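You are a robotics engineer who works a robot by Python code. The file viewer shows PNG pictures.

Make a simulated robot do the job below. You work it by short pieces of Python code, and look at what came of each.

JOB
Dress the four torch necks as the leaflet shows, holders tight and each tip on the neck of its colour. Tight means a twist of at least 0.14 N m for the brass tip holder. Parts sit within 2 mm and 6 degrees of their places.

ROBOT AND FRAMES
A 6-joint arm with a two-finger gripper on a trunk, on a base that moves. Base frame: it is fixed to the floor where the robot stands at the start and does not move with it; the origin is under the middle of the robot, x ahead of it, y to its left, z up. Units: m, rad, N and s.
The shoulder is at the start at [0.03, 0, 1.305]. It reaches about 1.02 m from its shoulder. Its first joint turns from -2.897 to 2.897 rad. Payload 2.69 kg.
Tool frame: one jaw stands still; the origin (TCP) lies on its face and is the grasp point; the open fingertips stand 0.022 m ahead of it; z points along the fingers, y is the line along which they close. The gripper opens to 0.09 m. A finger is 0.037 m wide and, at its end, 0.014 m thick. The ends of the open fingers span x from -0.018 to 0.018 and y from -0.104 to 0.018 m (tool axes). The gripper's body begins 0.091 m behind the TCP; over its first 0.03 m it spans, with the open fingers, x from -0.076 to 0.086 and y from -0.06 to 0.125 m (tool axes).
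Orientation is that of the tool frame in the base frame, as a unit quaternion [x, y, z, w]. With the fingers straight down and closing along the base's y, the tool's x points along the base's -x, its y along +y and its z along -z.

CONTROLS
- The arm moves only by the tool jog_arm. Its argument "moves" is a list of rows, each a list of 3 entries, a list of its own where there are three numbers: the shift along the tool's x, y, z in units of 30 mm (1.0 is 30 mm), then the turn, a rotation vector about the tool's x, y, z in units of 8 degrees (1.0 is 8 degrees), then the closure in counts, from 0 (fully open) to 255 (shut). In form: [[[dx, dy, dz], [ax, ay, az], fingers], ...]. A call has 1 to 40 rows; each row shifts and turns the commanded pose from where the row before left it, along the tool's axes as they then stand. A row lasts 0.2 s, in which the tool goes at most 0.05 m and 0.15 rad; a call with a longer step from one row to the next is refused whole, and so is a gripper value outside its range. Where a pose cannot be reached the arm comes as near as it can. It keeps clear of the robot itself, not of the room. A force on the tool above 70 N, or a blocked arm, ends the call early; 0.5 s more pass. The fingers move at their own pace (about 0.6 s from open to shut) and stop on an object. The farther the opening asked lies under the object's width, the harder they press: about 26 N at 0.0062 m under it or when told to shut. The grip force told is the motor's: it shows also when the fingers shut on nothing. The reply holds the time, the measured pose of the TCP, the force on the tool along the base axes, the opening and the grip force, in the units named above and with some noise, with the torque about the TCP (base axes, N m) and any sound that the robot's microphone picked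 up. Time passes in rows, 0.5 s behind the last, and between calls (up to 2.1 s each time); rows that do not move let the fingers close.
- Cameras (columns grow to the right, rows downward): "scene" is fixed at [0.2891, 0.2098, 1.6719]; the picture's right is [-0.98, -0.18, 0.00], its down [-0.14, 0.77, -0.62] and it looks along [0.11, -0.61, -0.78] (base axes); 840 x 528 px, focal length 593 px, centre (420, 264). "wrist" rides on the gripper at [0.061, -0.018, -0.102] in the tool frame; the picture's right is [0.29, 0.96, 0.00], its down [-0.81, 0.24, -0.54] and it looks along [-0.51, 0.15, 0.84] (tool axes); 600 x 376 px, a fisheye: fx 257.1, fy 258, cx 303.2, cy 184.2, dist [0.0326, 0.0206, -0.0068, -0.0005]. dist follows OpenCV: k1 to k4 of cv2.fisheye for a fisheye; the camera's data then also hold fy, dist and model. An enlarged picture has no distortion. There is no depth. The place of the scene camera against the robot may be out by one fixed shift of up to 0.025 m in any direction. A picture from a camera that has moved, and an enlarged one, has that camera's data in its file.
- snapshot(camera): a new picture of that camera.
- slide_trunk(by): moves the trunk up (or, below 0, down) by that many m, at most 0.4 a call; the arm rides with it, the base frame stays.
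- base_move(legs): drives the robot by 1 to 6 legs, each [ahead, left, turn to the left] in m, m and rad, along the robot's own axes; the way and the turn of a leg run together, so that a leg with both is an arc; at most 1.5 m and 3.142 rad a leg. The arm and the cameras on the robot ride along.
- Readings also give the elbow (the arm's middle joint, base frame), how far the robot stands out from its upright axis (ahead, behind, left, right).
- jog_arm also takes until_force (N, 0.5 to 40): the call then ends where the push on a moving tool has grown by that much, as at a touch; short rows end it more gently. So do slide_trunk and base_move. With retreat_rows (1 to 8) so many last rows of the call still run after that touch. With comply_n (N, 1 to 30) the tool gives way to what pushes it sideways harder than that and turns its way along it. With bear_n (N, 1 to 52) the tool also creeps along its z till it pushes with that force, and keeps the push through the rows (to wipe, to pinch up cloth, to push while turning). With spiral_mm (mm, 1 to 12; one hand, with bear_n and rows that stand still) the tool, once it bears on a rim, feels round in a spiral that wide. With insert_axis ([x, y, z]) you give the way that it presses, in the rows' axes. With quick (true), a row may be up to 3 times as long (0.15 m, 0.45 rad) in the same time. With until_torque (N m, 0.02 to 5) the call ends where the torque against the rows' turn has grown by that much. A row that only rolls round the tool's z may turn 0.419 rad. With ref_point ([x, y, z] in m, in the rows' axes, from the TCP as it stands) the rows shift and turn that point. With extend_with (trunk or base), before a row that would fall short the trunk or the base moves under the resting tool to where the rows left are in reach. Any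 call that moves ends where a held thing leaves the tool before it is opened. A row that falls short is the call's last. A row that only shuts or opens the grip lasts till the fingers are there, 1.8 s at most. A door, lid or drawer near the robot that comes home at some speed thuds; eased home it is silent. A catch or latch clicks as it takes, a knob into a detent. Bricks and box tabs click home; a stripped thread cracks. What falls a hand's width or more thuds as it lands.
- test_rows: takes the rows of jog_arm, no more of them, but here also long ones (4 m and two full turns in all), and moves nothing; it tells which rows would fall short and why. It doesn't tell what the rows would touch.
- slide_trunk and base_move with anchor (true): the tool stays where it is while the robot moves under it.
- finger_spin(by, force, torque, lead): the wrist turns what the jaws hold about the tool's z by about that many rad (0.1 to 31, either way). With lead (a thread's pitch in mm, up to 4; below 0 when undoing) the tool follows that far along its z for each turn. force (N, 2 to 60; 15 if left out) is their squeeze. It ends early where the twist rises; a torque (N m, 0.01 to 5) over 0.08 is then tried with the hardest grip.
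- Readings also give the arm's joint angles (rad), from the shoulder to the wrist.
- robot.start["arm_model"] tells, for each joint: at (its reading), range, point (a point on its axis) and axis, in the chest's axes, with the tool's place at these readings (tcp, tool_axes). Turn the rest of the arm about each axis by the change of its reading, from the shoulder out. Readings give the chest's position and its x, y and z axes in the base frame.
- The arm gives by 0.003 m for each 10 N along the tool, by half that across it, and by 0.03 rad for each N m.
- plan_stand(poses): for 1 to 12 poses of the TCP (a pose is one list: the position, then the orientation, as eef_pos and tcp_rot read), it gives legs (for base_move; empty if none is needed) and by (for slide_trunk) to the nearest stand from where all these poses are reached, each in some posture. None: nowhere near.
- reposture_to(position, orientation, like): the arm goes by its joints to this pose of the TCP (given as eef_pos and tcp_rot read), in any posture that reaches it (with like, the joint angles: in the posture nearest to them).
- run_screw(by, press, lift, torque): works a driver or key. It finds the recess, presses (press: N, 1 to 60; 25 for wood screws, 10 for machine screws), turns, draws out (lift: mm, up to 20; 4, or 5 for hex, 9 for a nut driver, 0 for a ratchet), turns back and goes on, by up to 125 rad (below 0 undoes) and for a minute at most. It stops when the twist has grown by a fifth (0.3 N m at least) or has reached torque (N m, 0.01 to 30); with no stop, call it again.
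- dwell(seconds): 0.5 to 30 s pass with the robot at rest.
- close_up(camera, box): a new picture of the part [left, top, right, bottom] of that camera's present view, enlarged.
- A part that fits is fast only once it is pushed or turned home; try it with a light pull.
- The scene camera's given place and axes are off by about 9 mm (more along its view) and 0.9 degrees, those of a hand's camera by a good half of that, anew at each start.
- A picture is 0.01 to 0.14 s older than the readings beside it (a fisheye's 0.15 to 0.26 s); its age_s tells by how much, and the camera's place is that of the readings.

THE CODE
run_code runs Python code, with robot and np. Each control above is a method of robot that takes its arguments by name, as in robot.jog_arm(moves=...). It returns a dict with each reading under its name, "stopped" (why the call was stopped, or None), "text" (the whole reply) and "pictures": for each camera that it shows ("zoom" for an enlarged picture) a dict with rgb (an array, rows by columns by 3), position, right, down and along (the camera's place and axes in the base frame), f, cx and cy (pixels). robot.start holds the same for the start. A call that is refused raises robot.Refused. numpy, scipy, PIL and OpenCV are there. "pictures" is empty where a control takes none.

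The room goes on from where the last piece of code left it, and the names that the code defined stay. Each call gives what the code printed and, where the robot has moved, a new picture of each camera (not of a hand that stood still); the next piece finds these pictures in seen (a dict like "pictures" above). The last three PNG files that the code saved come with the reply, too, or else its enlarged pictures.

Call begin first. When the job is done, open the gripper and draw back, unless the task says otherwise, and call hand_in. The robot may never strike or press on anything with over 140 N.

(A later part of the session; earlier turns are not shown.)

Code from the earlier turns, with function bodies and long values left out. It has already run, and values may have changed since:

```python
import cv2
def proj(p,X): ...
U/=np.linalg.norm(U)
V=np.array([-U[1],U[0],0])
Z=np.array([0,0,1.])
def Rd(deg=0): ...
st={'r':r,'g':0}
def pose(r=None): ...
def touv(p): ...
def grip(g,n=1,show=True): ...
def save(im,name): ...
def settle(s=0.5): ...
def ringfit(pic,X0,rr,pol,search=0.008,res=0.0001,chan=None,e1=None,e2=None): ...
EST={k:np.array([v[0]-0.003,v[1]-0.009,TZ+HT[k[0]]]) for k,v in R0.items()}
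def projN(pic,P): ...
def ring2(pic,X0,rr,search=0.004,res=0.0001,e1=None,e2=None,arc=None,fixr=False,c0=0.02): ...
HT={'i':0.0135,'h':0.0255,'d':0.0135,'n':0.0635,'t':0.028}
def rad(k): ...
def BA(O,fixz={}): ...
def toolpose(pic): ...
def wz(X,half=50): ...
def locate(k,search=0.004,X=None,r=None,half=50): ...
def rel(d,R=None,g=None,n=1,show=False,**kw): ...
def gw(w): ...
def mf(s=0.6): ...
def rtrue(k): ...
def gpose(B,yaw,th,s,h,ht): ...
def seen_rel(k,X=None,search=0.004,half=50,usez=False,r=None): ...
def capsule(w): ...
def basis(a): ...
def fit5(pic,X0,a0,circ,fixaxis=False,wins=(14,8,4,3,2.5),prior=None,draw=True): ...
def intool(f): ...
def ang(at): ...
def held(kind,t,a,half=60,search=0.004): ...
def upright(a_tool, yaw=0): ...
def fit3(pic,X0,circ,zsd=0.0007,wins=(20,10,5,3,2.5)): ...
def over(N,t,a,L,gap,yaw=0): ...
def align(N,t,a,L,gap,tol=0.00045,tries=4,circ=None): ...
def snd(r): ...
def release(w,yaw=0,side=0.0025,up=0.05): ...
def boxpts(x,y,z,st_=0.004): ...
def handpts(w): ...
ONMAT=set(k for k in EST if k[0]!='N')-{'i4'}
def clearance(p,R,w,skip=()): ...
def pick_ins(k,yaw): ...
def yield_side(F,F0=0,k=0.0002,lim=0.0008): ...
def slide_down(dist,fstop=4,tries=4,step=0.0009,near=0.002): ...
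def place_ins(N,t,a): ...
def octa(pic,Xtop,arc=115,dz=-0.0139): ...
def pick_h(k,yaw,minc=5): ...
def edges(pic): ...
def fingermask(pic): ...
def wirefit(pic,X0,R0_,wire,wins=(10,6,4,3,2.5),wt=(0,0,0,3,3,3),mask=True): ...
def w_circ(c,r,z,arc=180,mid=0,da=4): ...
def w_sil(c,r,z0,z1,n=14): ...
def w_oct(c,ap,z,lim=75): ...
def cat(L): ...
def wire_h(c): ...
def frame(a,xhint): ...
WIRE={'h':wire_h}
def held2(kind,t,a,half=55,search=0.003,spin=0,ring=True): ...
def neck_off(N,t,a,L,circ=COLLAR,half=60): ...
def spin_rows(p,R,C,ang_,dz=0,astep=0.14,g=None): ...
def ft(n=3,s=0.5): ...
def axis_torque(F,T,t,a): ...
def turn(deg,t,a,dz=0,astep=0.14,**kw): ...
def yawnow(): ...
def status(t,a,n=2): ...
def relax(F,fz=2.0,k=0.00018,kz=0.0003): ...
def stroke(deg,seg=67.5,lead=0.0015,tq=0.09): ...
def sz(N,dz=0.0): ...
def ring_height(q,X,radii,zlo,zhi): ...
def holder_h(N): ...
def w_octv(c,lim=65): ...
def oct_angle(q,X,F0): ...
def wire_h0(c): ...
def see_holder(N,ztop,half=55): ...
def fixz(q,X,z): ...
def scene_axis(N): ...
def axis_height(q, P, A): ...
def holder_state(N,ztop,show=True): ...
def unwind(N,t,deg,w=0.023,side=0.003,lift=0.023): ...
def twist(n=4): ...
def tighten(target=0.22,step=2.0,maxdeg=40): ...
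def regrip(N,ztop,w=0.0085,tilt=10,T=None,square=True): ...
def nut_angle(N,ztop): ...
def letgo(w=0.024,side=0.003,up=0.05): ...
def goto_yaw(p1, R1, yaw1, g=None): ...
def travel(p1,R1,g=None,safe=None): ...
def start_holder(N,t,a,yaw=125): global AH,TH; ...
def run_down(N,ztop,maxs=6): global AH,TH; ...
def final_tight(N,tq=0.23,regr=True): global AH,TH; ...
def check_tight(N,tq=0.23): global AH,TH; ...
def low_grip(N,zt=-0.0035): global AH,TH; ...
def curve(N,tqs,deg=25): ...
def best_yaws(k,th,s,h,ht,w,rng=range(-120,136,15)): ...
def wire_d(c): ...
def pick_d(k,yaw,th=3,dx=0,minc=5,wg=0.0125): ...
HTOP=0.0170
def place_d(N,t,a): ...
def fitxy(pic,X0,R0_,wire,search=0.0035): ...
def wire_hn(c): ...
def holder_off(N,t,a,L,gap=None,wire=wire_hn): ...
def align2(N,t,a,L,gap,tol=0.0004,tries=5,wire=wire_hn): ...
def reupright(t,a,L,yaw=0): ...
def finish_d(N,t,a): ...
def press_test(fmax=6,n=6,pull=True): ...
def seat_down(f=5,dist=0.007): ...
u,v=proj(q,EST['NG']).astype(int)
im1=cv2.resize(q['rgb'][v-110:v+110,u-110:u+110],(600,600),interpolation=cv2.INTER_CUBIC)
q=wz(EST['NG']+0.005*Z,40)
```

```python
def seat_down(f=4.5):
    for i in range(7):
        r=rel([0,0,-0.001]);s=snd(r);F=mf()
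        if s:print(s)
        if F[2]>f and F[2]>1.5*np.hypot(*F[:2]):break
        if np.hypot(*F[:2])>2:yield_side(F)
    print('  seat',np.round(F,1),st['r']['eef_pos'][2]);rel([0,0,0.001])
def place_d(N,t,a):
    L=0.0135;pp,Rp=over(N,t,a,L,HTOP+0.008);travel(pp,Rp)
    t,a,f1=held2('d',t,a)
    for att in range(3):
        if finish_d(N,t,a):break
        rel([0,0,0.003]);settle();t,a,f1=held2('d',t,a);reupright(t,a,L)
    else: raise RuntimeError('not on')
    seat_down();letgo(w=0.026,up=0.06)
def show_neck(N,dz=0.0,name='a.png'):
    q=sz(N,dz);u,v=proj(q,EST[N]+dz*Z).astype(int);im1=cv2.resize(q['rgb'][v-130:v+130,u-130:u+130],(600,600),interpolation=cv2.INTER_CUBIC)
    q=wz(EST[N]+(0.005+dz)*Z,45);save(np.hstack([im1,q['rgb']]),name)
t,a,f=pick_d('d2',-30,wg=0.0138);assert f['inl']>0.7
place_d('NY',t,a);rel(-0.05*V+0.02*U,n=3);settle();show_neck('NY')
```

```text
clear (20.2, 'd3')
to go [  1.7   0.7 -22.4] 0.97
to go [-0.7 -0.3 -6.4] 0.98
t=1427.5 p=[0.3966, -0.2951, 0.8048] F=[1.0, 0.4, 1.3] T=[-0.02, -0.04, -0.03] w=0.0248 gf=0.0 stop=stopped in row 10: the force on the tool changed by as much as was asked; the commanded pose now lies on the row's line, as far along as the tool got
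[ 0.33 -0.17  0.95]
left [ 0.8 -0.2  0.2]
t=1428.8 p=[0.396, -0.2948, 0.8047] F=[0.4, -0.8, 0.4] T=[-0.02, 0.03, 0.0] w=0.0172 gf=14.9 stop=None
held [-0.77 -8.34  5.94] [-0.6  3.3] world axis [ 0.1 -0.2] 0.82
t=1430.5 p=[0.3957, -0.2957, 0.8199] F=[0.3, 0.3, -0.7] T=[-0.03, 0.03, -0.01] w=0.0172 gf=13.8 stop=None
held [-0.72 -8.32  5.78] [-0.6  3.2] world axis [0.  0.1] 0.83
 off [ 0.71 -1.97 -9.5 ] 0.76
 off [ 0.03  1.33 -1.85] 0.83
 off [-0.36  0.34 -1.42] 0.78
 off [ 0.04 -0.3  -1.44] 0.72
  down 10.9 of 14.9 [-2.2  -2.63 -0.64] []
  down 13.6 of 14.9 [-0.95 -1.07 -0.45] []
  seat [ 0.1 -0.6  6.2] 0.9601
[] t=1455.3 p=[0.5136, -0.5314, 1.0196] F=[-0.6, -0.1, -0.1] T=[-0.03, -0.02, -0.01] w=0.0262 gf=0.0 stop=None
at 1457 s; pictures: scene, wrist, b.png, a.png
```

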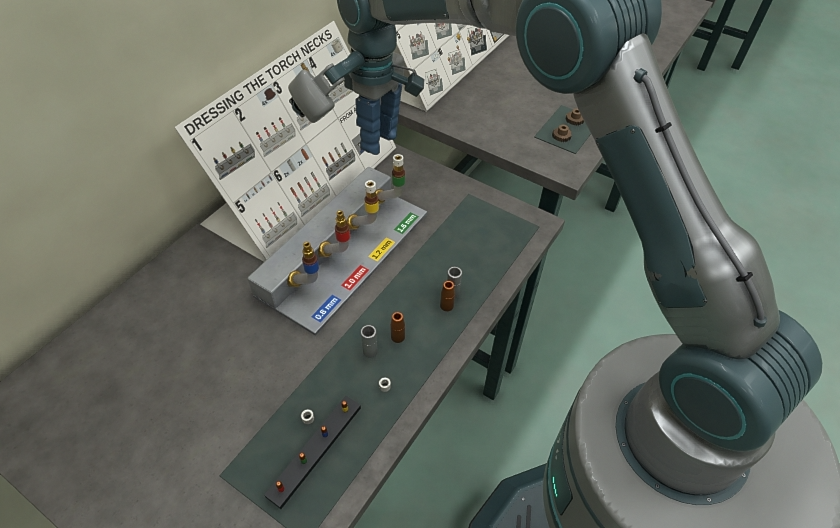

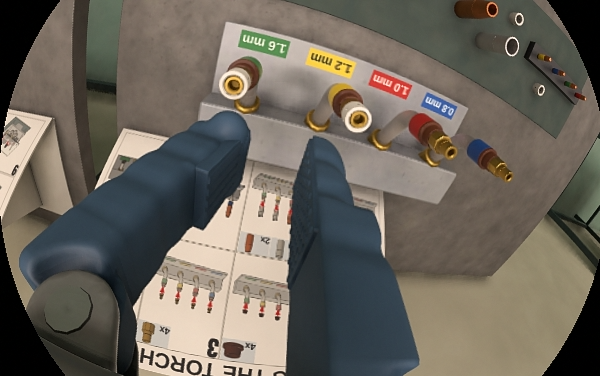

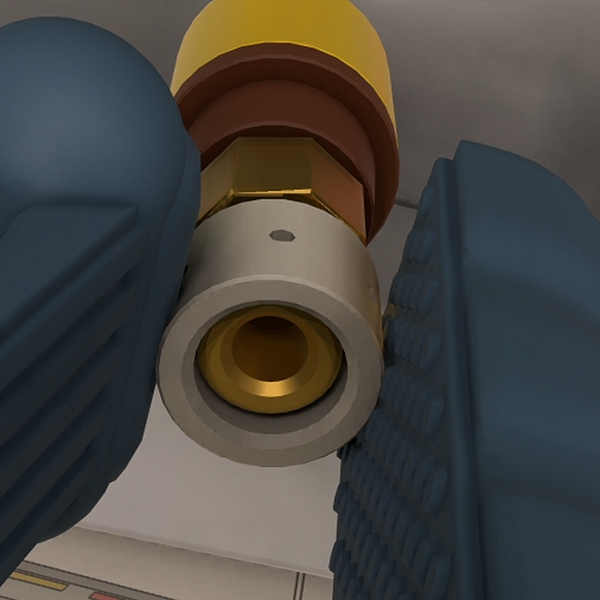

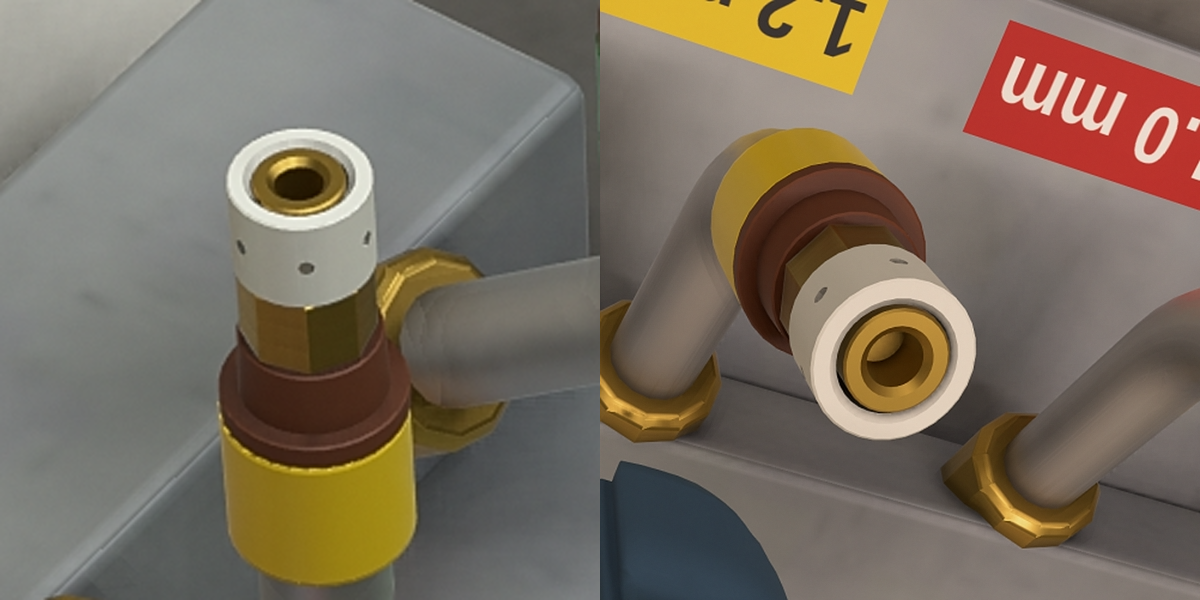

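```python
print(best_yaws('d3',3,0.0108,0.0135,0.0003,0.026)[:8])
t,a,f=pick_d('d3',-70,wg=0.0138);assert f['inl']>0.7
place_d('NR',t,a);rel(-0.05*V+0.02*U,n=3);settle();show_neck('NR')
print([(y,dx,clearance(*(lambda p,R:(p+dx*R[:,0],R))(*gpose(EST['d4']-HT['d']*Z,y,3,0.0104,0.0135,0)),0.026,['d4'])) for y in(0,5,10) for dx in(-0.004,-0.006)])
```

```text
[((25.3, 'rack'), -75), ((25.0, 'rack'), -120), ((23.8, 'nS2'), -105), ((22.7, 'nS2'), -90), ((20.1, 'rack'), -15), ((19.3, 'rack'), -60), ((19.1, 'rack'), 0), ((19.0, 'rack'), 105)]
clear (23.2, 'rack')
to go [ -0.1  -0.6 -24.1] 0.97
to go [ 1.   0.  -5.5] 0.97
t=1470.0 p=[0.4396, -0.2506, 0.8054] F=[0.5, 1.5, 0.9] T=[0.0, -0.01, -0.04] w=0.0247 gf=0.0 stop=stopped in row 9: the force on the tool changed by as much as was asked; the commanded pose now lies on the row's line, as far along as the tool got
[0.65 0.1  0.34]
left [-0.8  0.5 -0. ]
t=1471.5 p=[0.4399, -0.251, 0.8054] F=[-0.8, 1.9, 4.4] T=[0.17, 0.03, 0.0] w=0.0172 gf=15.4 stop=None
held [ 1.   -8.36  5.98] [1.1 0.6] world axis [-2.4  0.2] 0.81
t=1473.2 p=[0.4383, -0.2502, 0.8209] F=[-0.7, 0.0, -0.7] T=[0.02, -0.04, 0.0] w=0.0172 gf=15.4 stop=None
held [ 1.09 -8.37  5.8 ] [1.1 0.8] world axis [-0.   0.4] 0.88
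 off [-0.19 -0.45 -8.16] 0.88
 off [ 0.36 -0.39 -3.66] 0.86
 off [-0.13 -0.03 -0.16] 0.82
 off [-0.02  0.3  -2.15] 0.86
  down 12.3 of 15.6 [ 0.96  0.46 -0.56] []
  seat [0.4 0.2 5.5] 0.961
[] t=1498.6 p=[0.5499, -0.4539, 1.0201] F=[-0.8, -0.8, -0.7] T=[0.02, 0.0, -0.02] w=0.0265 gf=0.0 stop=None
[(0, -0.004, (7.0, 'rack')), (0, -0.006, (9.0, 'rack')), (5, -0.004, (8.5, 'rack')), (5, -0.006, (10.5, 'rack')), (10, -0.004, (8.1, 'rack')), (10, -0.006, (10.1, 'rack'))]
at 1500 s; pictures: scene, wrist, b.png, a.png
```

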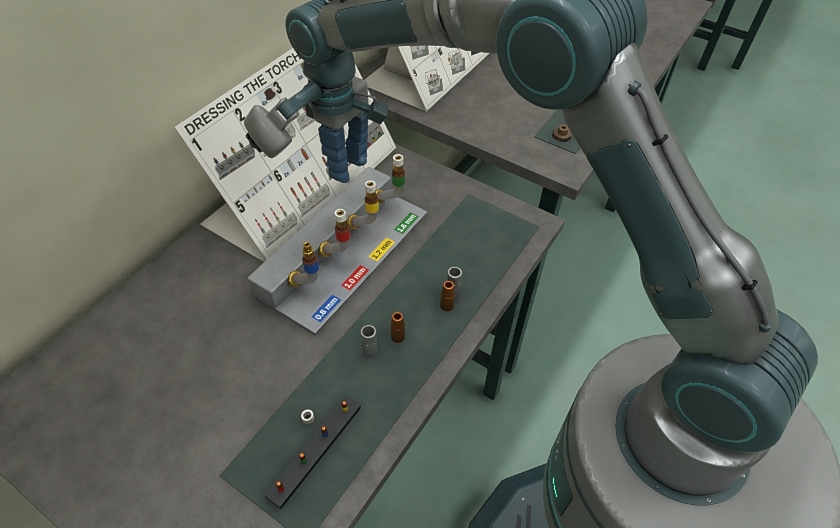

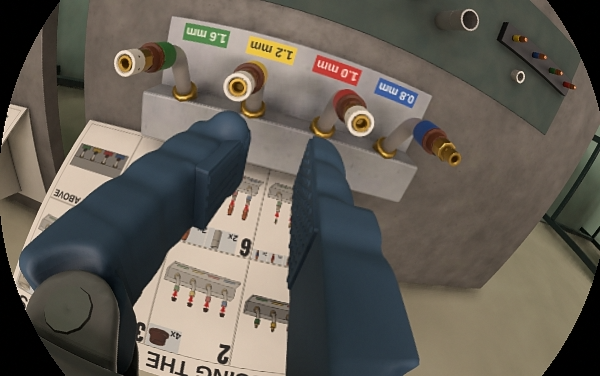

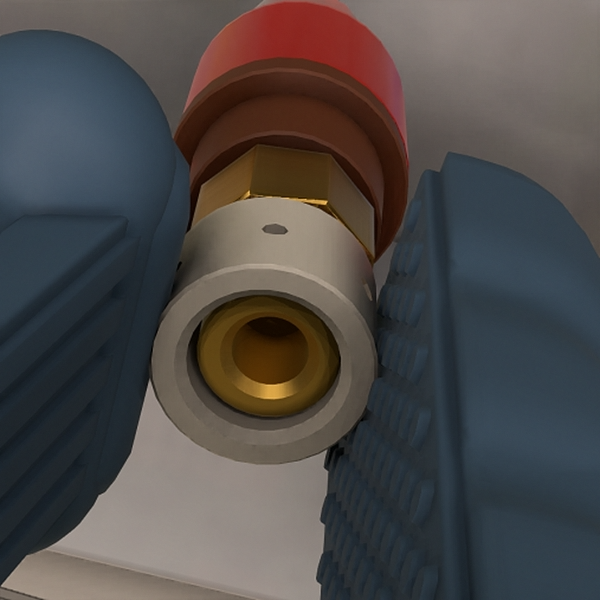

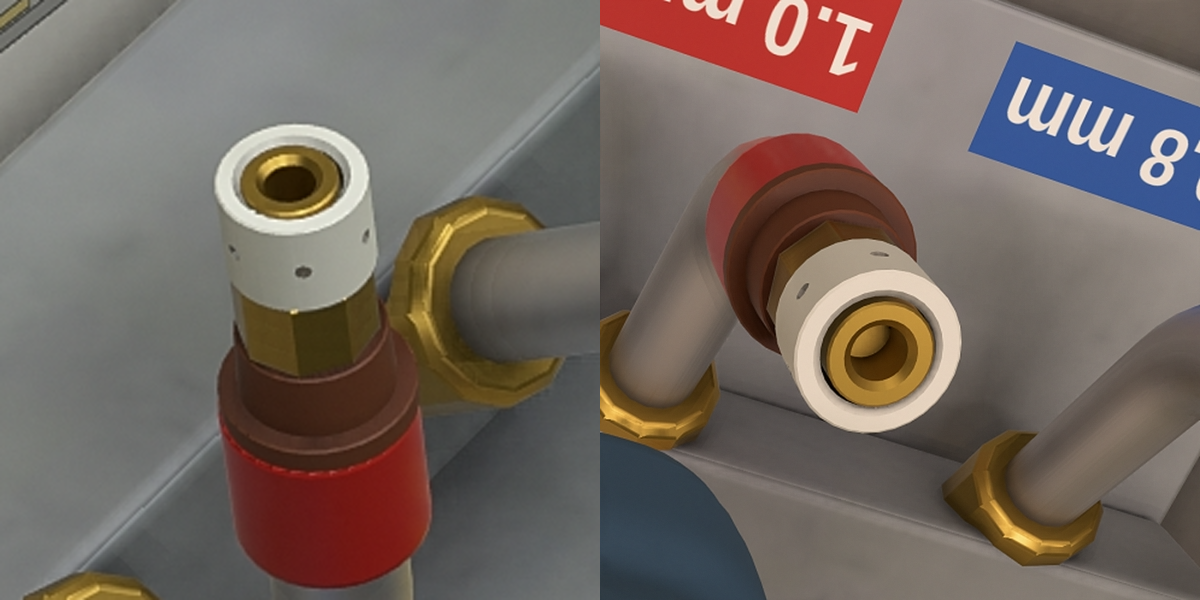

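```python
t,a,f=pick_d('d4',5,dx=-0.005,wg=0.0138);assert f['inl']>0.7
place_d('NB',t,a);rel(-0.05*V+0.02*U,n=3);settle();show_neck('NB')
z=robot.close_up(camera='scene',box=[235,160,305,215]);save(z['pictures']['zoom']['rgb'],'c.png')
```

```text
clear (9.5, 'rack')
to go [  0.4  -0.1 -20.8] 0.98
to go [ 0.7 -0.5 -5.1] 0.98
t=1511.7 p=[0.5417, -0.1629, 0.8043] F=[0.5, 0.5, 0.6] T=[-0.03, -0.01, -0.04] w=0.0242 gf=0.0 stop=stopped in row 9: the force on the tool changed by as much as was asked; the commanded pose now lies on the row's line, as far along as the tool got
[0.67 0.26 0.81]
left [ 0.3 -0.7  0.1]
t=1513.5 p=[0.5415, -0.163, 0.8043] F=[-0.1, -0.8, 1.4] T=[-0.01, -0.03, 0.05] w=0.0177 gf=15.5 stop=None
held [ 4.82 -8.48  6.78] [-0.   2.8] world axis [ 0.1 -0.1] 0.81
t=1514.9 p=[0.5416, -0.1636, 0.8189] F=[-0.4, -0.4, 0.2] T=[0.02, -0.02, 0.0] w=0.0177 gf=15.3 stop=None
held [ 4.96 -8.49  6.41] [0.  2.8] world axis [0.2 0. ] 0.88
 off [ -0.25   0.86 -10.29] 0.71
 off [ 0.76  0.72 -2.61] 0.81
 off [-0.28 -0.32 -1.45] 0.66
 off [-0.19 -0.09 -0.95] 0.74
  down 1.8 of 14.4 [ 0.34  0.78 -0.38] []
  down 15.0 of 14.4 [ 0.76 -0.57  1.56] []
  seat [-1.3 -0.7  4.5] 0.9608
[] t=1537.7 p=[0.5871, -0.3802, 1.0211] F=[-0.2, 0.1, 0.8] T=[0.03, 0.0, 0.0] w=0.0266 gf=0.1 stop=None
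at 1539 s; pictures: scene, wrist, b.png, a.png, c.png
```

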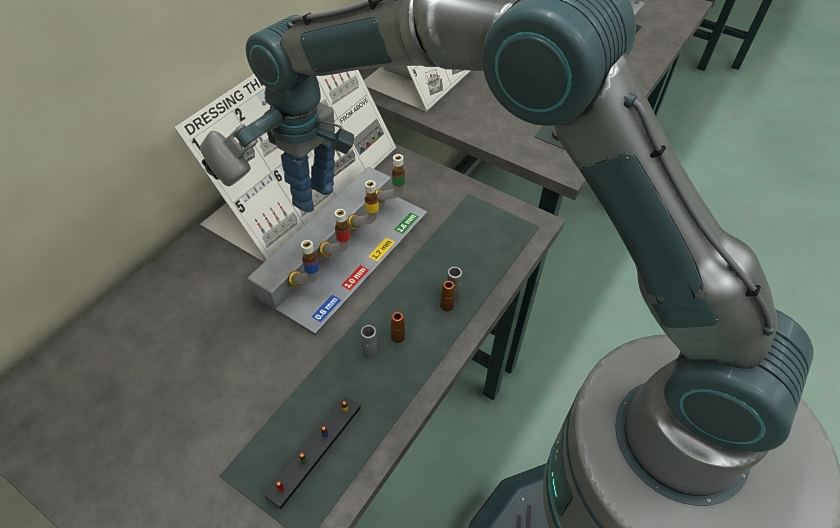

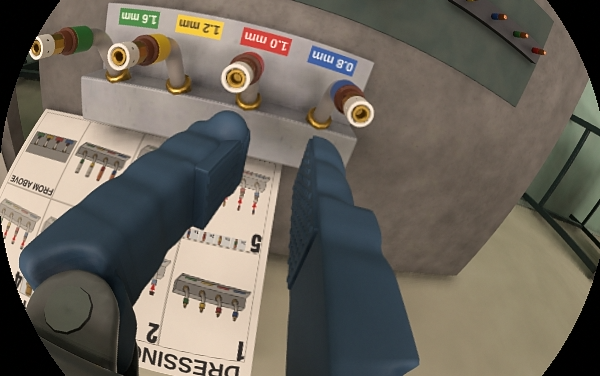

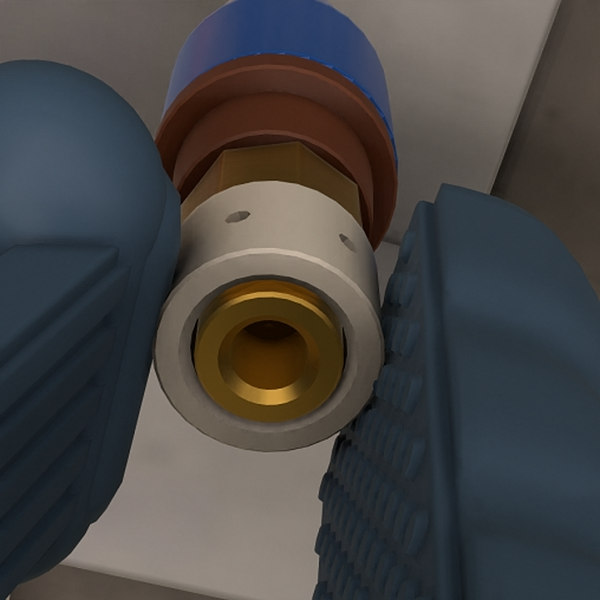

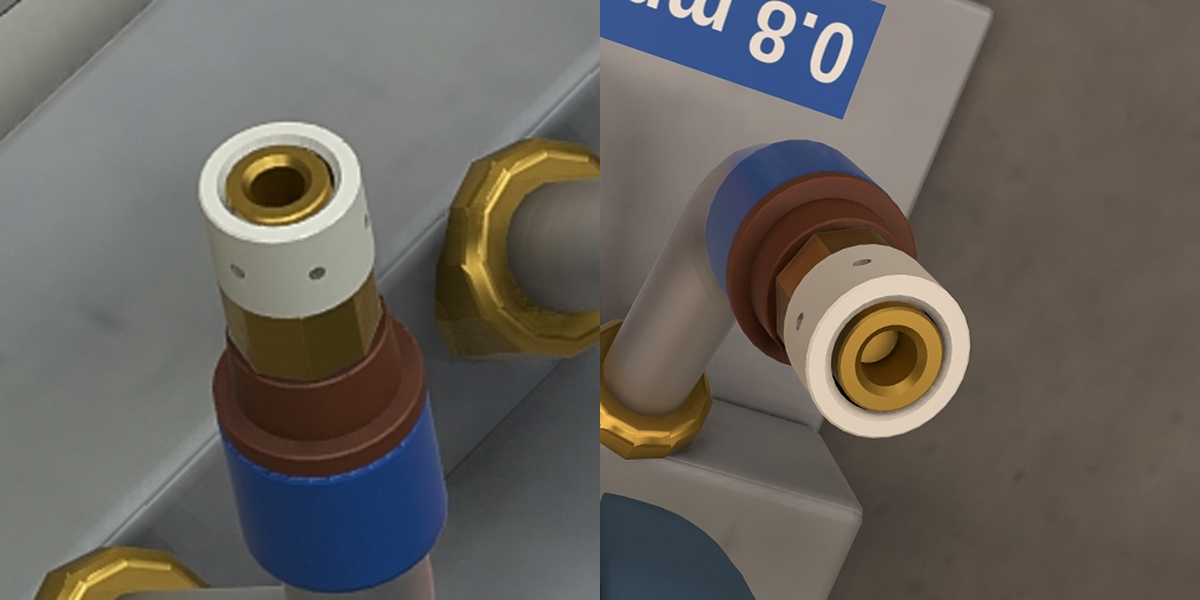

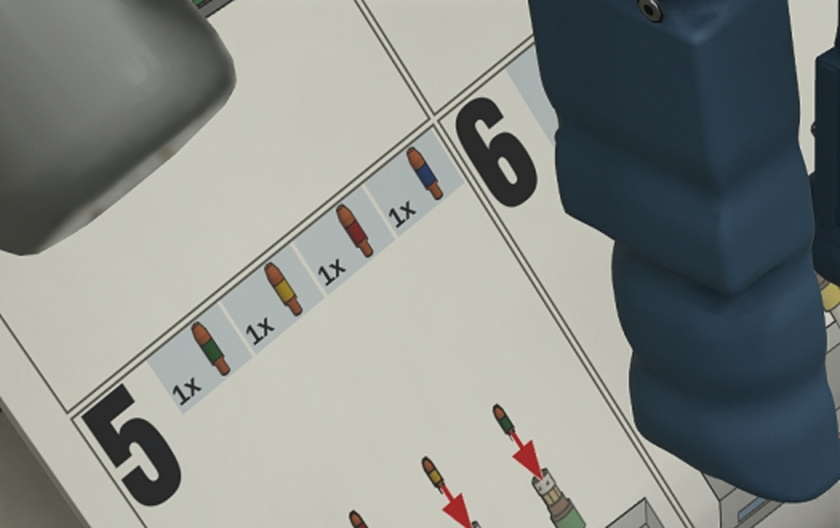

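```python
RACKZ=0.8204-0.0248
def wire_t(c): return cat([w_circ(c,0.0025,-0.0002,da=8),w_circ(c,0.00445,-0.0104,75),w_circ(c,0.00455,-0.0222,75),w_circ(c,0.0044,-0.0246,70),w_sil(c,0.00452,-0.011,-0.0215,18)])
WIRE['t']=wire_t
def see_tip(k):
    q=wz(EST[k]-0.008*Z,45);f=ringfit(q,EST[k],(0.0022,0.003),-1,search=0.004,chan=[0.6,0.4,0])
    f=fitxy(q,f['X'],np.eye(3),wire_t,search=0.0012);return f['X']-q['tp'],f
def reach_t(k,yaw=90,th=3,dx=-0.006):
    B=EST[k]-0.0248*Z;pg,Rg=gpose(B,yaw,th,0.0045+0.0009,0.019,0.0006);pg=pg+dx*Rg[:,0]
    c=clearance(pg,Rg,0.017,[k,'rack']);print('clear',c);assert c[0]>5
    travel(pg+0.03*Z,Rg,gw(0.016))
    d,f=see_tip(k);want=EST[k]-pg;err=d-want;print('to go',np.round(touv(err)*1000,1),round(f['inl'],2));assert f['inl']>0.5
    rel(err*[1,1,0]+0.0008*Rd(yaw)[:,1]);r=rel((err+0.007*Z)*[0,0,1],n=6,until_force=4);assert not r['stopped'];settle()
    d,f=see_tip(k);err=d-want;print('to go',np.round(touv(err)*1000,1),round(f['inl'],2))
    rel(err*[1,1,0])
    r=rel([0,0,err[2]-0.0035],n=15,until_force=2.5,show=True);F=mf();print(F)
    if F[2]>1: rel([0,0,0.0006]);settle()
    d,f=see_tip(k);print('left',np.round(touv(d-want)*1000,1));return d-want,f
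e,f=reach_t('tG');save(np.hstack([f['pic']['rgb'],f['vis']]),'a.png')
```

```text
clear (17.9, 'tR')
to go [  1.1  -0.9 -31. ] 0.88
to go [ 0.6 -0.2 -5.7] 0.92
t=1553.2 p=[0.5146, -0.0932, 0.8155] F=[0.7, -0.7, 1.4] T=[-0.02, 0.0, -0.02] w=0.0164 gf=0.1 stop=stopped in row 15: the force on the tool changed by as much as was asked; the commanded pose now lies on the row's line, as far along as the tool got
[ 0.26 -0.86  1.2 ]
left [ 0.1 -0.1  0.5]
at 1555 s; pictures: scene, wrist, a.png
```

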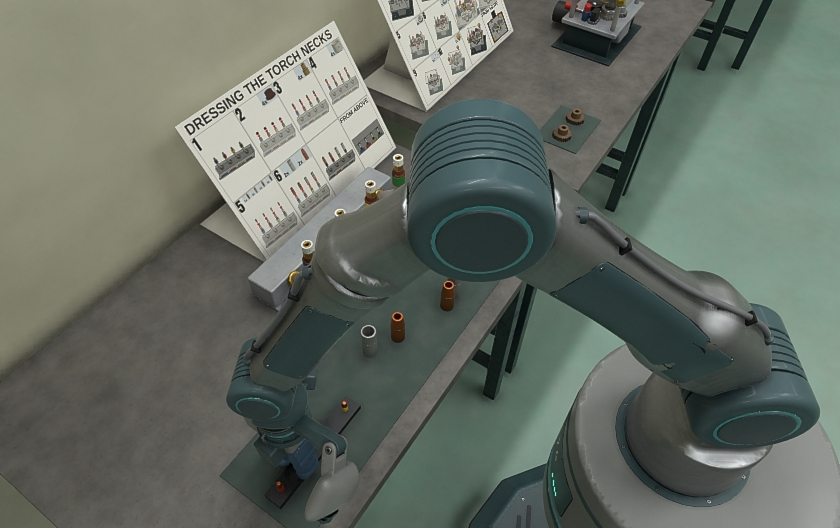

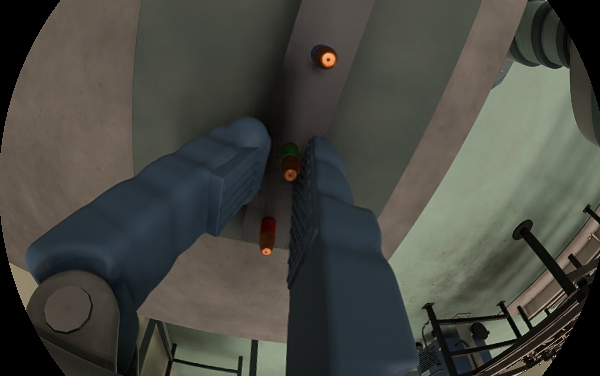

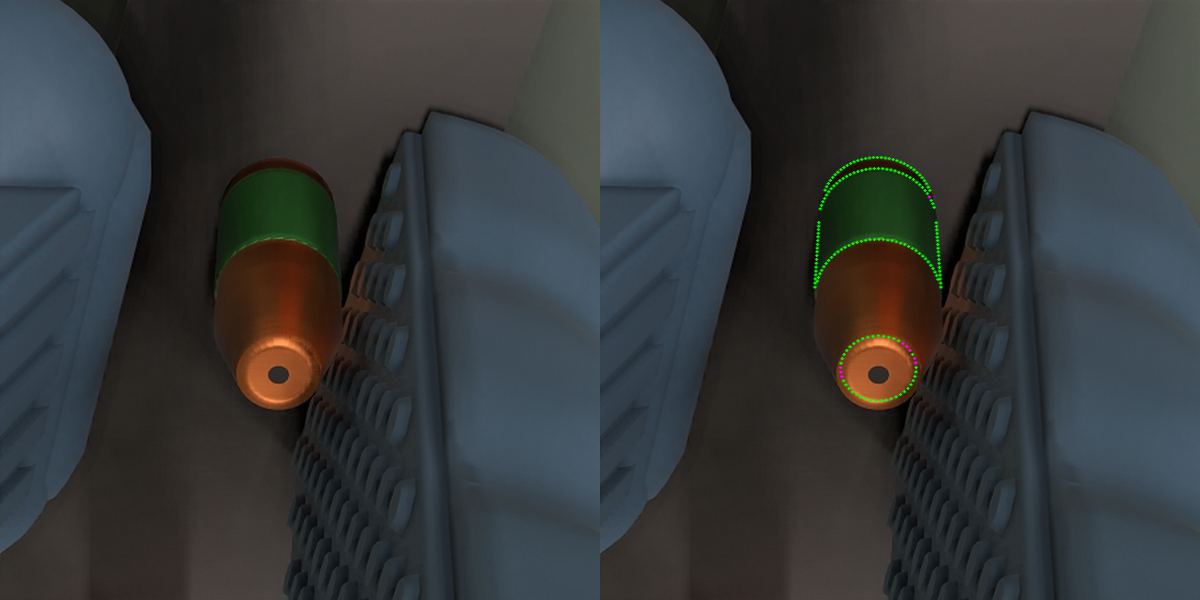

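```python
def wire_t(c): return cat([w_circ(c,0.0006,0.00055,da=12),w_circ(c,0.00445,-0.0104,75),w_circ(c,0.00455,-0.0222,75),w_circ(c,0.0044,-0.0246,70),w_sil(c,0.00455,-0.011,-0.0215,18)])
WIRE['t']=wire_t
def held_t(t,a):
    p,R=pose();q=wz(p+R@(t-a*0.014),45);X=q['tp']+q['tR']@t;aw=q['tR']@a;e1,e2=basis(aw)
    f=ring2(q,X,(0.00055,0.0007),search=0.0022,e1=e1,e2=e2,res=0.00005,c0=0.06)
    best=None
    for s in(-3,0,3):
        a1=aw+np.radians(s)*q['tR'][:,1]
        g=wirefit(q,f['X']-aw*0.00055,frame(a1,q['tR'][:,0]),wire_t,wins=(16,10,6,4,3,2.5),wt=(0,0,2500,3,3,1e3))
        if best is None or g['inl']>best['inl']:best=g
    t,a=intool(best);print('held',np.round(t*1000,2),ang(a),'world axis',np.round(np.degrees(touv(best['a'])[:2]),1),round(best['inl'],2));return t,a,best
def take_t(k,f):
    t0,a0=intool(f)
    r=grip(gw(0.004),n=2);F=mf();print(F);yield_side(F)
    r=rel([0,0,0.014],n=14,until_force=8,show=True);assert not r['stopped']
    rel([0,0,0.02],n=3);settle()
    t,a,f=held_t(t0+[0,0.0008,0],a0);ONMAT.discard(k);return t,a,f
t,a,f=take_t('tG',f);save(np.hstack([f['pic']['rgb'],f['vis']]),'a.png')
```

```text
t=1555.7 p=[0.5155, -0.093, 0.8173] F=[1.8, 0.1, -0.8] T=[-0.02, -0.06, 0.04] w=0.0076 gf=19.8 stop=None
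[ 1.45 -0.89 -0.39]
t=1559.7 p=[0.5159, -0.0931, 0.8313] F=[-0.5, 0.6, -0.1] T=[0.02, -0.01, 0.04] w=0.0076 gf=19.8 stop=None
held [ 6.8  -3.32 -4.11] [0.2 3.6] world axis [-0.8  0.1] 0.9
at 1561 s; pictures: scene, wrist, a.png
```

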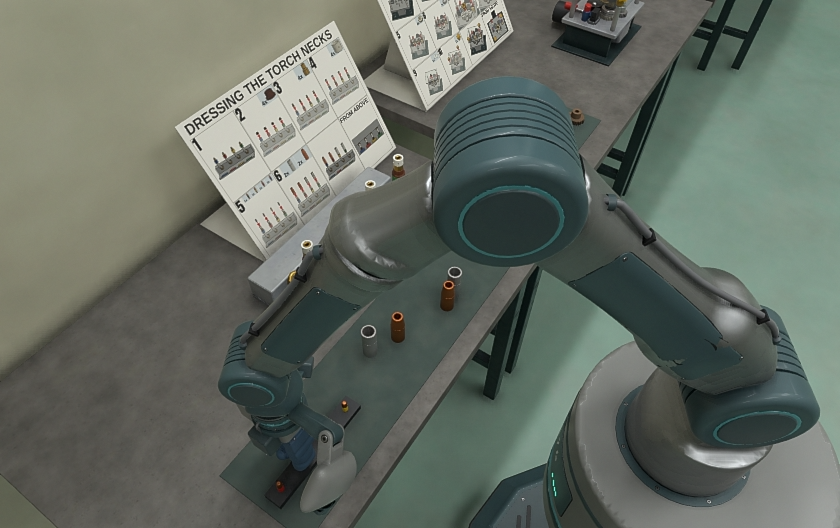

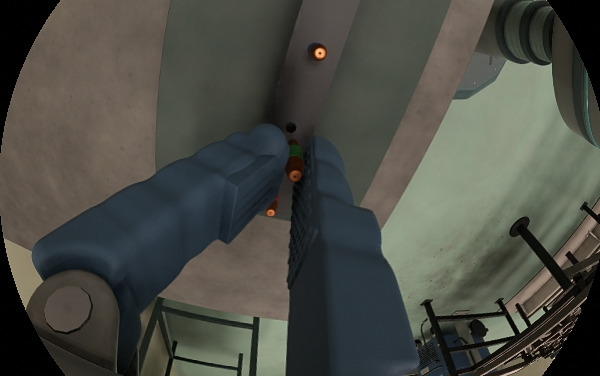

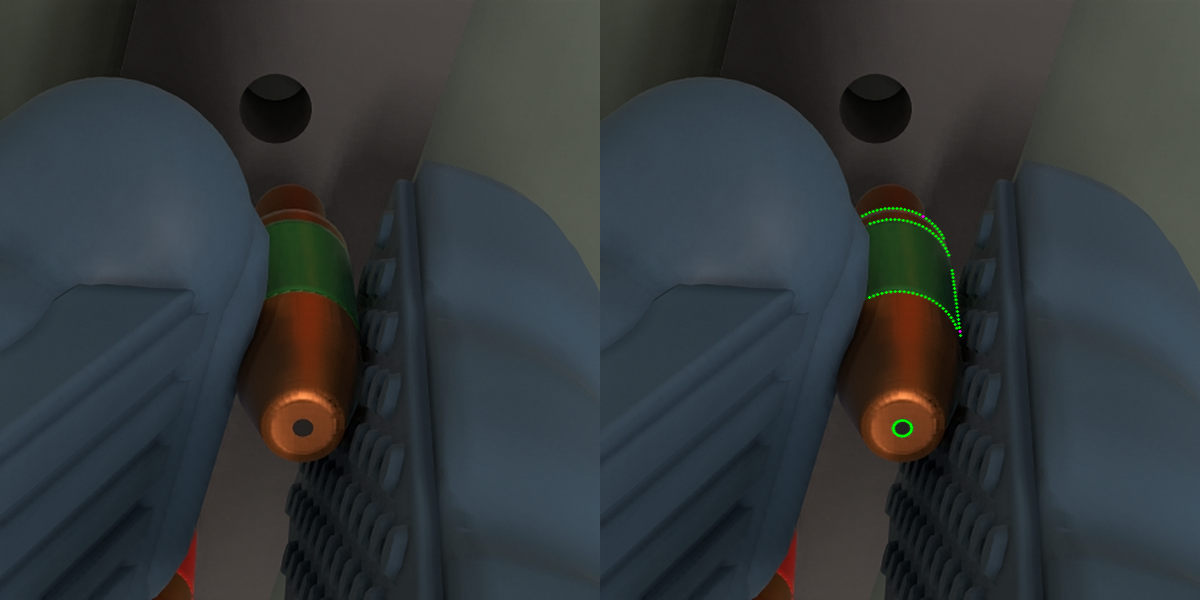

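```python
q=f['pic'];S=edges(q);c=f['R'].T@(q['position']-f['X']);sc=[]
zs=np.arange(-0.028,-0.040,-0.0002)
for z in zs:
    P,T=w_circ(c,0.0029,z,50,mid=-10);P=f['X']+P@f['R'].T;T=T@f['R'].T;u=projN(q,P);tt=projN(q,P+1e-5*T)-u;tt/=np.linalg.norm(tt,axis=1,keepdims=True)
    sc.append(S(u[:,0],u[:,1],tt[:,1],-tt[:,0]).mean())
print([(round(z*1000,1),round(s,3)) for z,s in zip(zs,sc) if s>0.5*max(sc)])
LT=-zs[np.argmax(sc)];print(LT)
def wire_hd(c): return cat([w_circ(c,0.00928,0,130),w_circ(c,0.00596,-0.0003,120),w_circ(c,0.0041,0,90),w_circ(c,0.0093,-0.0133,70),w_oct(c,0.008,-0.0254),w_sil(c,0.0093,-0.001,-0.012)])
SAFE=1.05
pp,Rp=over('NG',t,a,LT,HTOP+0.010);travel(pp,Rp)
t,a,f1=held_t(t,a)
d,f=holder_off('NG',t,a,LT,wire=wire_hd);print(touv(d)*1000,f['inl'])
save(np.hstack([f1['vis'],f['vis']]),'a.png')
q=sz('NG',0.02);save(q['rgb'],'b.png')
```

```text
[(np.float64(-28.0), np.float64(0.241)), (np.float64(-28.2), np.float64(0.196)), (np.float64(-32.2), np.float64(0.166)), (np.float64(-32.4), np.float64(0.185)), (np.float64(-32.6), np.float64(0.143))]
0.028
held [ 7.58 -3.43 -5.48] [0.9 3.7] world axis [-0.5  0. ] 0.9
[ -1.0033  -1.0391 -11.7982] 0.7314814814814815
at 1570 s; pictures: scene, wrist, a.png, b.png
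```

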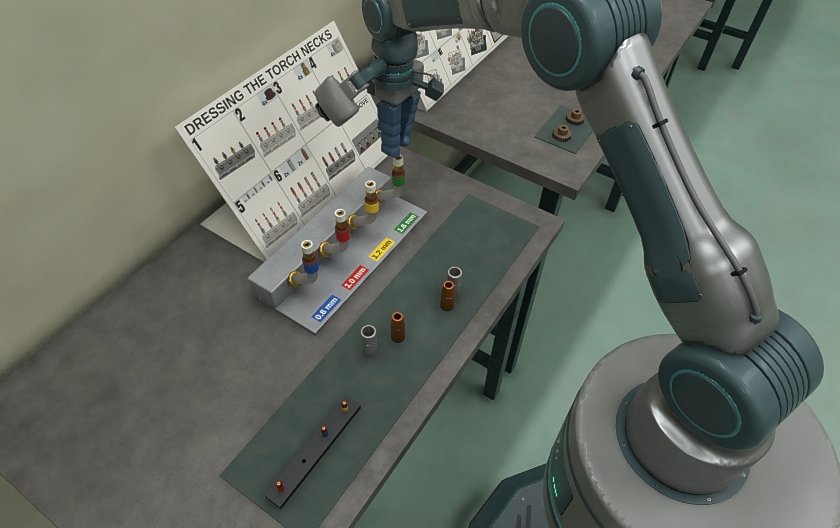

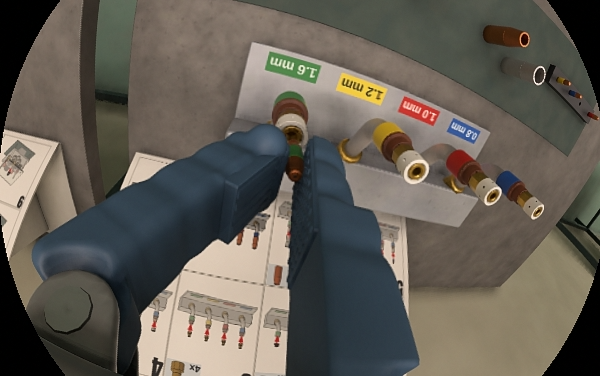

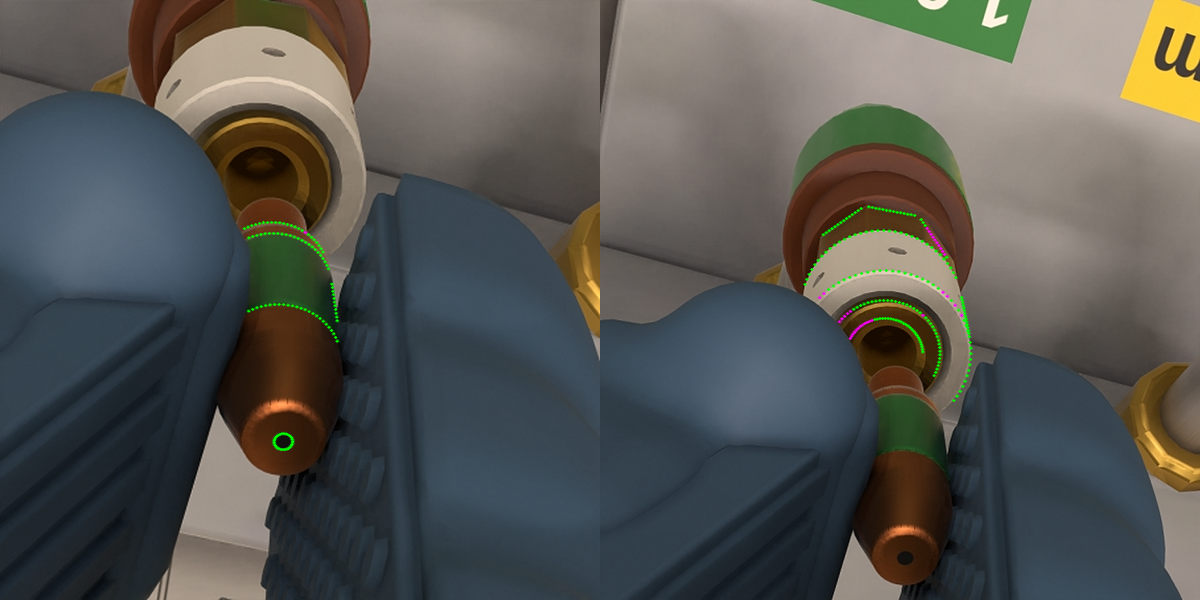

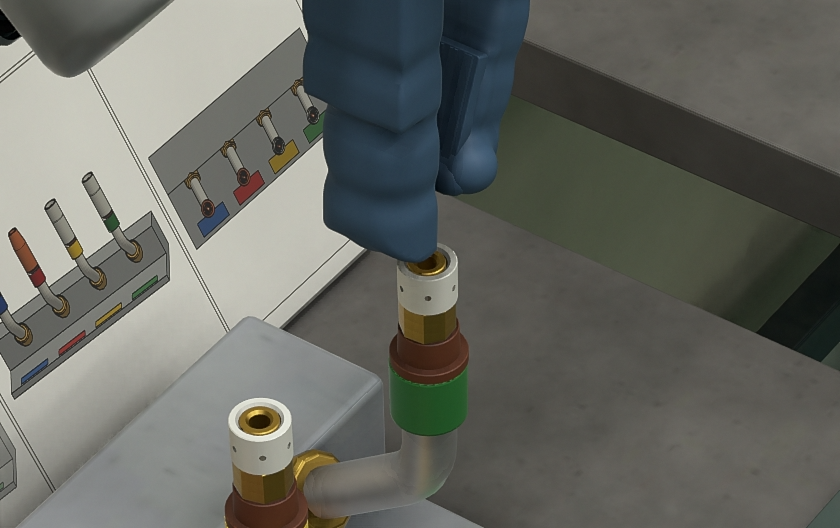

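```python
LT=0.0324
def wire_t2(c): return cat([wire_t(c),w_circ(c,0.0029,-0.0324,60,mid=-10,da=6)])
def held_t(t,a,zt=None):
    zt=t[2] if zt is None else zt
    p,R=pose();q=wz(p+R@(t-a*0.016),45);X=q['tp']+q['tR']@t;aw=q['tR']@a;e1,e2=basis(aw)
    f=ring2(q,X,(0.00055,0.0007),search=0.0022,e1=e1,e2=e2,res=0.00005,c0=0.06)
    X=f['X']-aw*0.00055;c=q['tR'].T@(q['position']-q['tp']);x=q['tR'].T@(X-q['tp']);x=c+(x-c)*(zt-c[2])/(x[2]-c[2]);X=q['tp']+q['tR']@x
    best=None
    for s in(-3,0,3):
        a1=aw+np.radians(s)*q['tR'][:,1]
        g=wirefit(q,X,frame(a1,q['tR'][:,0]),wire_t2,wins=(16,10,6,4,3,2.5),wt=(0,0,2e5,3,3,1e3))
        if best is None or g['inl']>best['inl']:best=g
    t,a=intool(best);print('held',np.round(t*1000,2),ang(a),'world axis',np.round(np.degrees(touv(best['a'])[:2]),1),round(best['inl'],2));return t,a,best
t,a,f1=held_t(t,a,-0.004)
reupright(t,a,LT)
d,f=align2('NG',t,a,LT,0.002,tol=0.00035,wire=wire_hd)
z0=pose()[0][2]
r=rel([0,0,-0.012],n=18,until_force=3,show=True);print(snd(r),mf(),z0-pose()[0][2])
t2,a2,f1=held_t(t,a)
d,f=holder_off('NG',t,a,LT,wire=wire_hd);print(touv(d)*1000,f['inl'])
save(np.hstack([f1['pic']['rgb'],f1['vis'],f['vis']]),'a.png')
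```

```text
held [ 6.71 -3.22 -4.  ] [-0.1  3.8] world axis [0.5 0.1] 0.79
 off [-0.5  -1.66 -6.36] 0.75
 off [ 0.23 -0.58 -2.91] 0.7
 off [ 0.14 -0.22 -2.29] 0.6
t=1574.8 p=[0.4845, -0.6205, 0.9848] F=[-1.1, -0.1, -0.3] T=[-0.02, 0.0, 0.02] w=0.0073 gf=19.3 stop=stopped in row 4: the force on the tool changed by as much as was asked; the commanded pose now lies on the row's line, as far along as the tool got
["stopped in row 4: the force on the tool changed by as much as was asked; the commanded pose now lies on the row's line, as far along as the tool got"] [ 0.11 -0.01 -0.27] 0.0013000000000000789
held [ 6.47 -2.98 -4.  ] [-2.2  3.9] world axis [2.  0.3] 0.86
[-0.4497  0.1868 -1.1886] 0.6597938144329897
at 1575 s; pictures: scene, wrist, a.png
```

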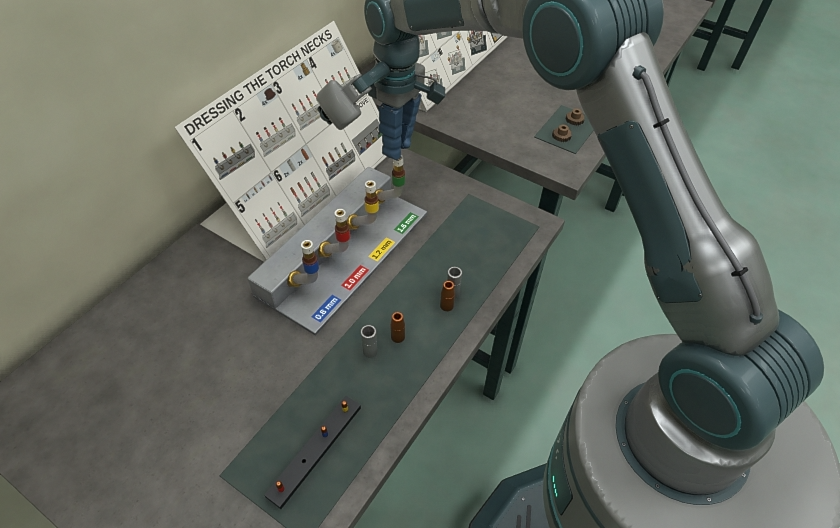

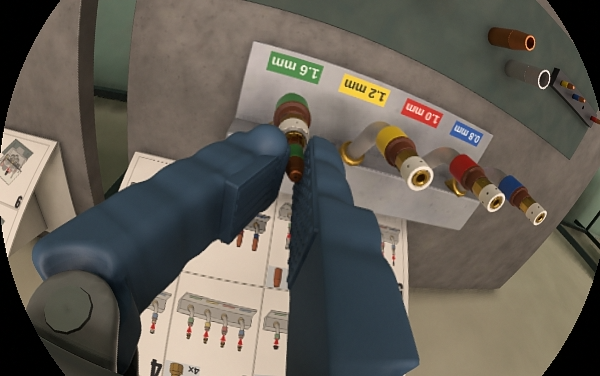

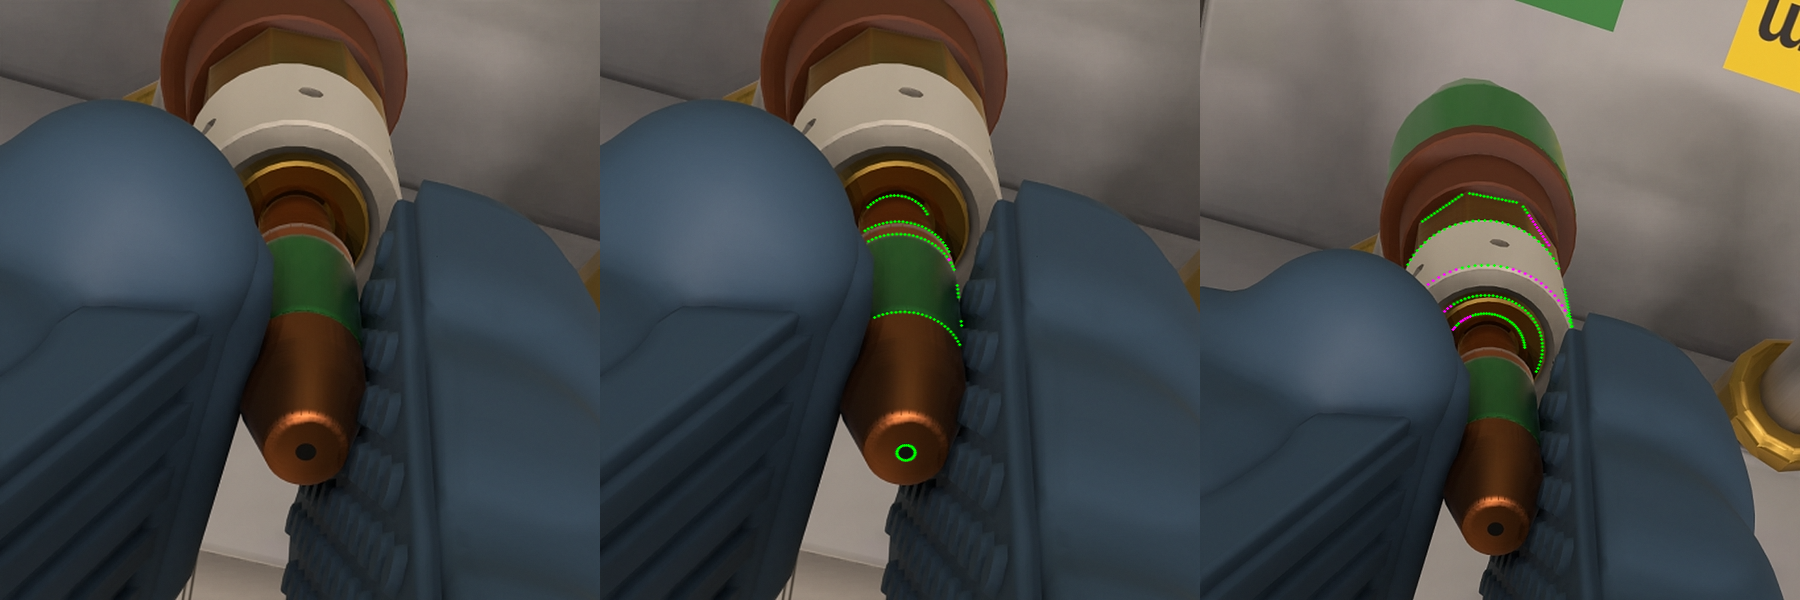

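```python
rel(-0.0009*U-0.0008*Z)
for i in range(14):
    r=rel([0,0,-0.001]);s=snd(r);F=mf();print(i,np.round(F,1),st['r']['eef_pos'],st['r']['gripper_width'],s)
    if F[2]>5:break
    if np.hypot(*F[:2])>2:yield_side(F)
t2,a2,f1=held_t(t,a)
save(np.hstack([f1['pic']['rgb'],f1['vis']]),'a.png')
```

```text
0 [ 1.4 -0.7  0.2] [0.484, -0.6194, 0.9833] 0.0073 []
1 [ 1.3 -1.5  0.9] [0.4826, -0.6199, 0.9827] 0.0073 []
2 [ 0.3 -0.  -0.2] [0.4824, -0.6189, 0.9805] 0.0073 []
3 [-1.3  0.3 -0.4] [0.4833, -0.6201, 0.9807] 0.0073 []
4 [-1.   0.4  0.4] [0.4838, -0.6192, 0.9795] 0.0073 []
5 [-0.4  0.5 -0.2] [0.4834, -0.6191, 0.9777] 0.0073 []
6 [ 0.2 -0.7  0.1] [0.4831, -0.619, 0.977] 0.0073 []
7 [0.  0.7 0.5] [0.4831, -0.6192, 0.9767] 0.0073 []
8 [-1.3 -1.7  3.3] [0.4832, -0.619, 0.9767] 0.0073 []
9 [-0.4  1.3  5.5] [0.4831, -0.6191, 0.9766] 0.0073 []
held [ 6.71 -3.01 -4.  ] [-0.3  3.8] world axis [0.  0.2] 0.87
at 1587 s; pictures: scene, wrist, a.png
```

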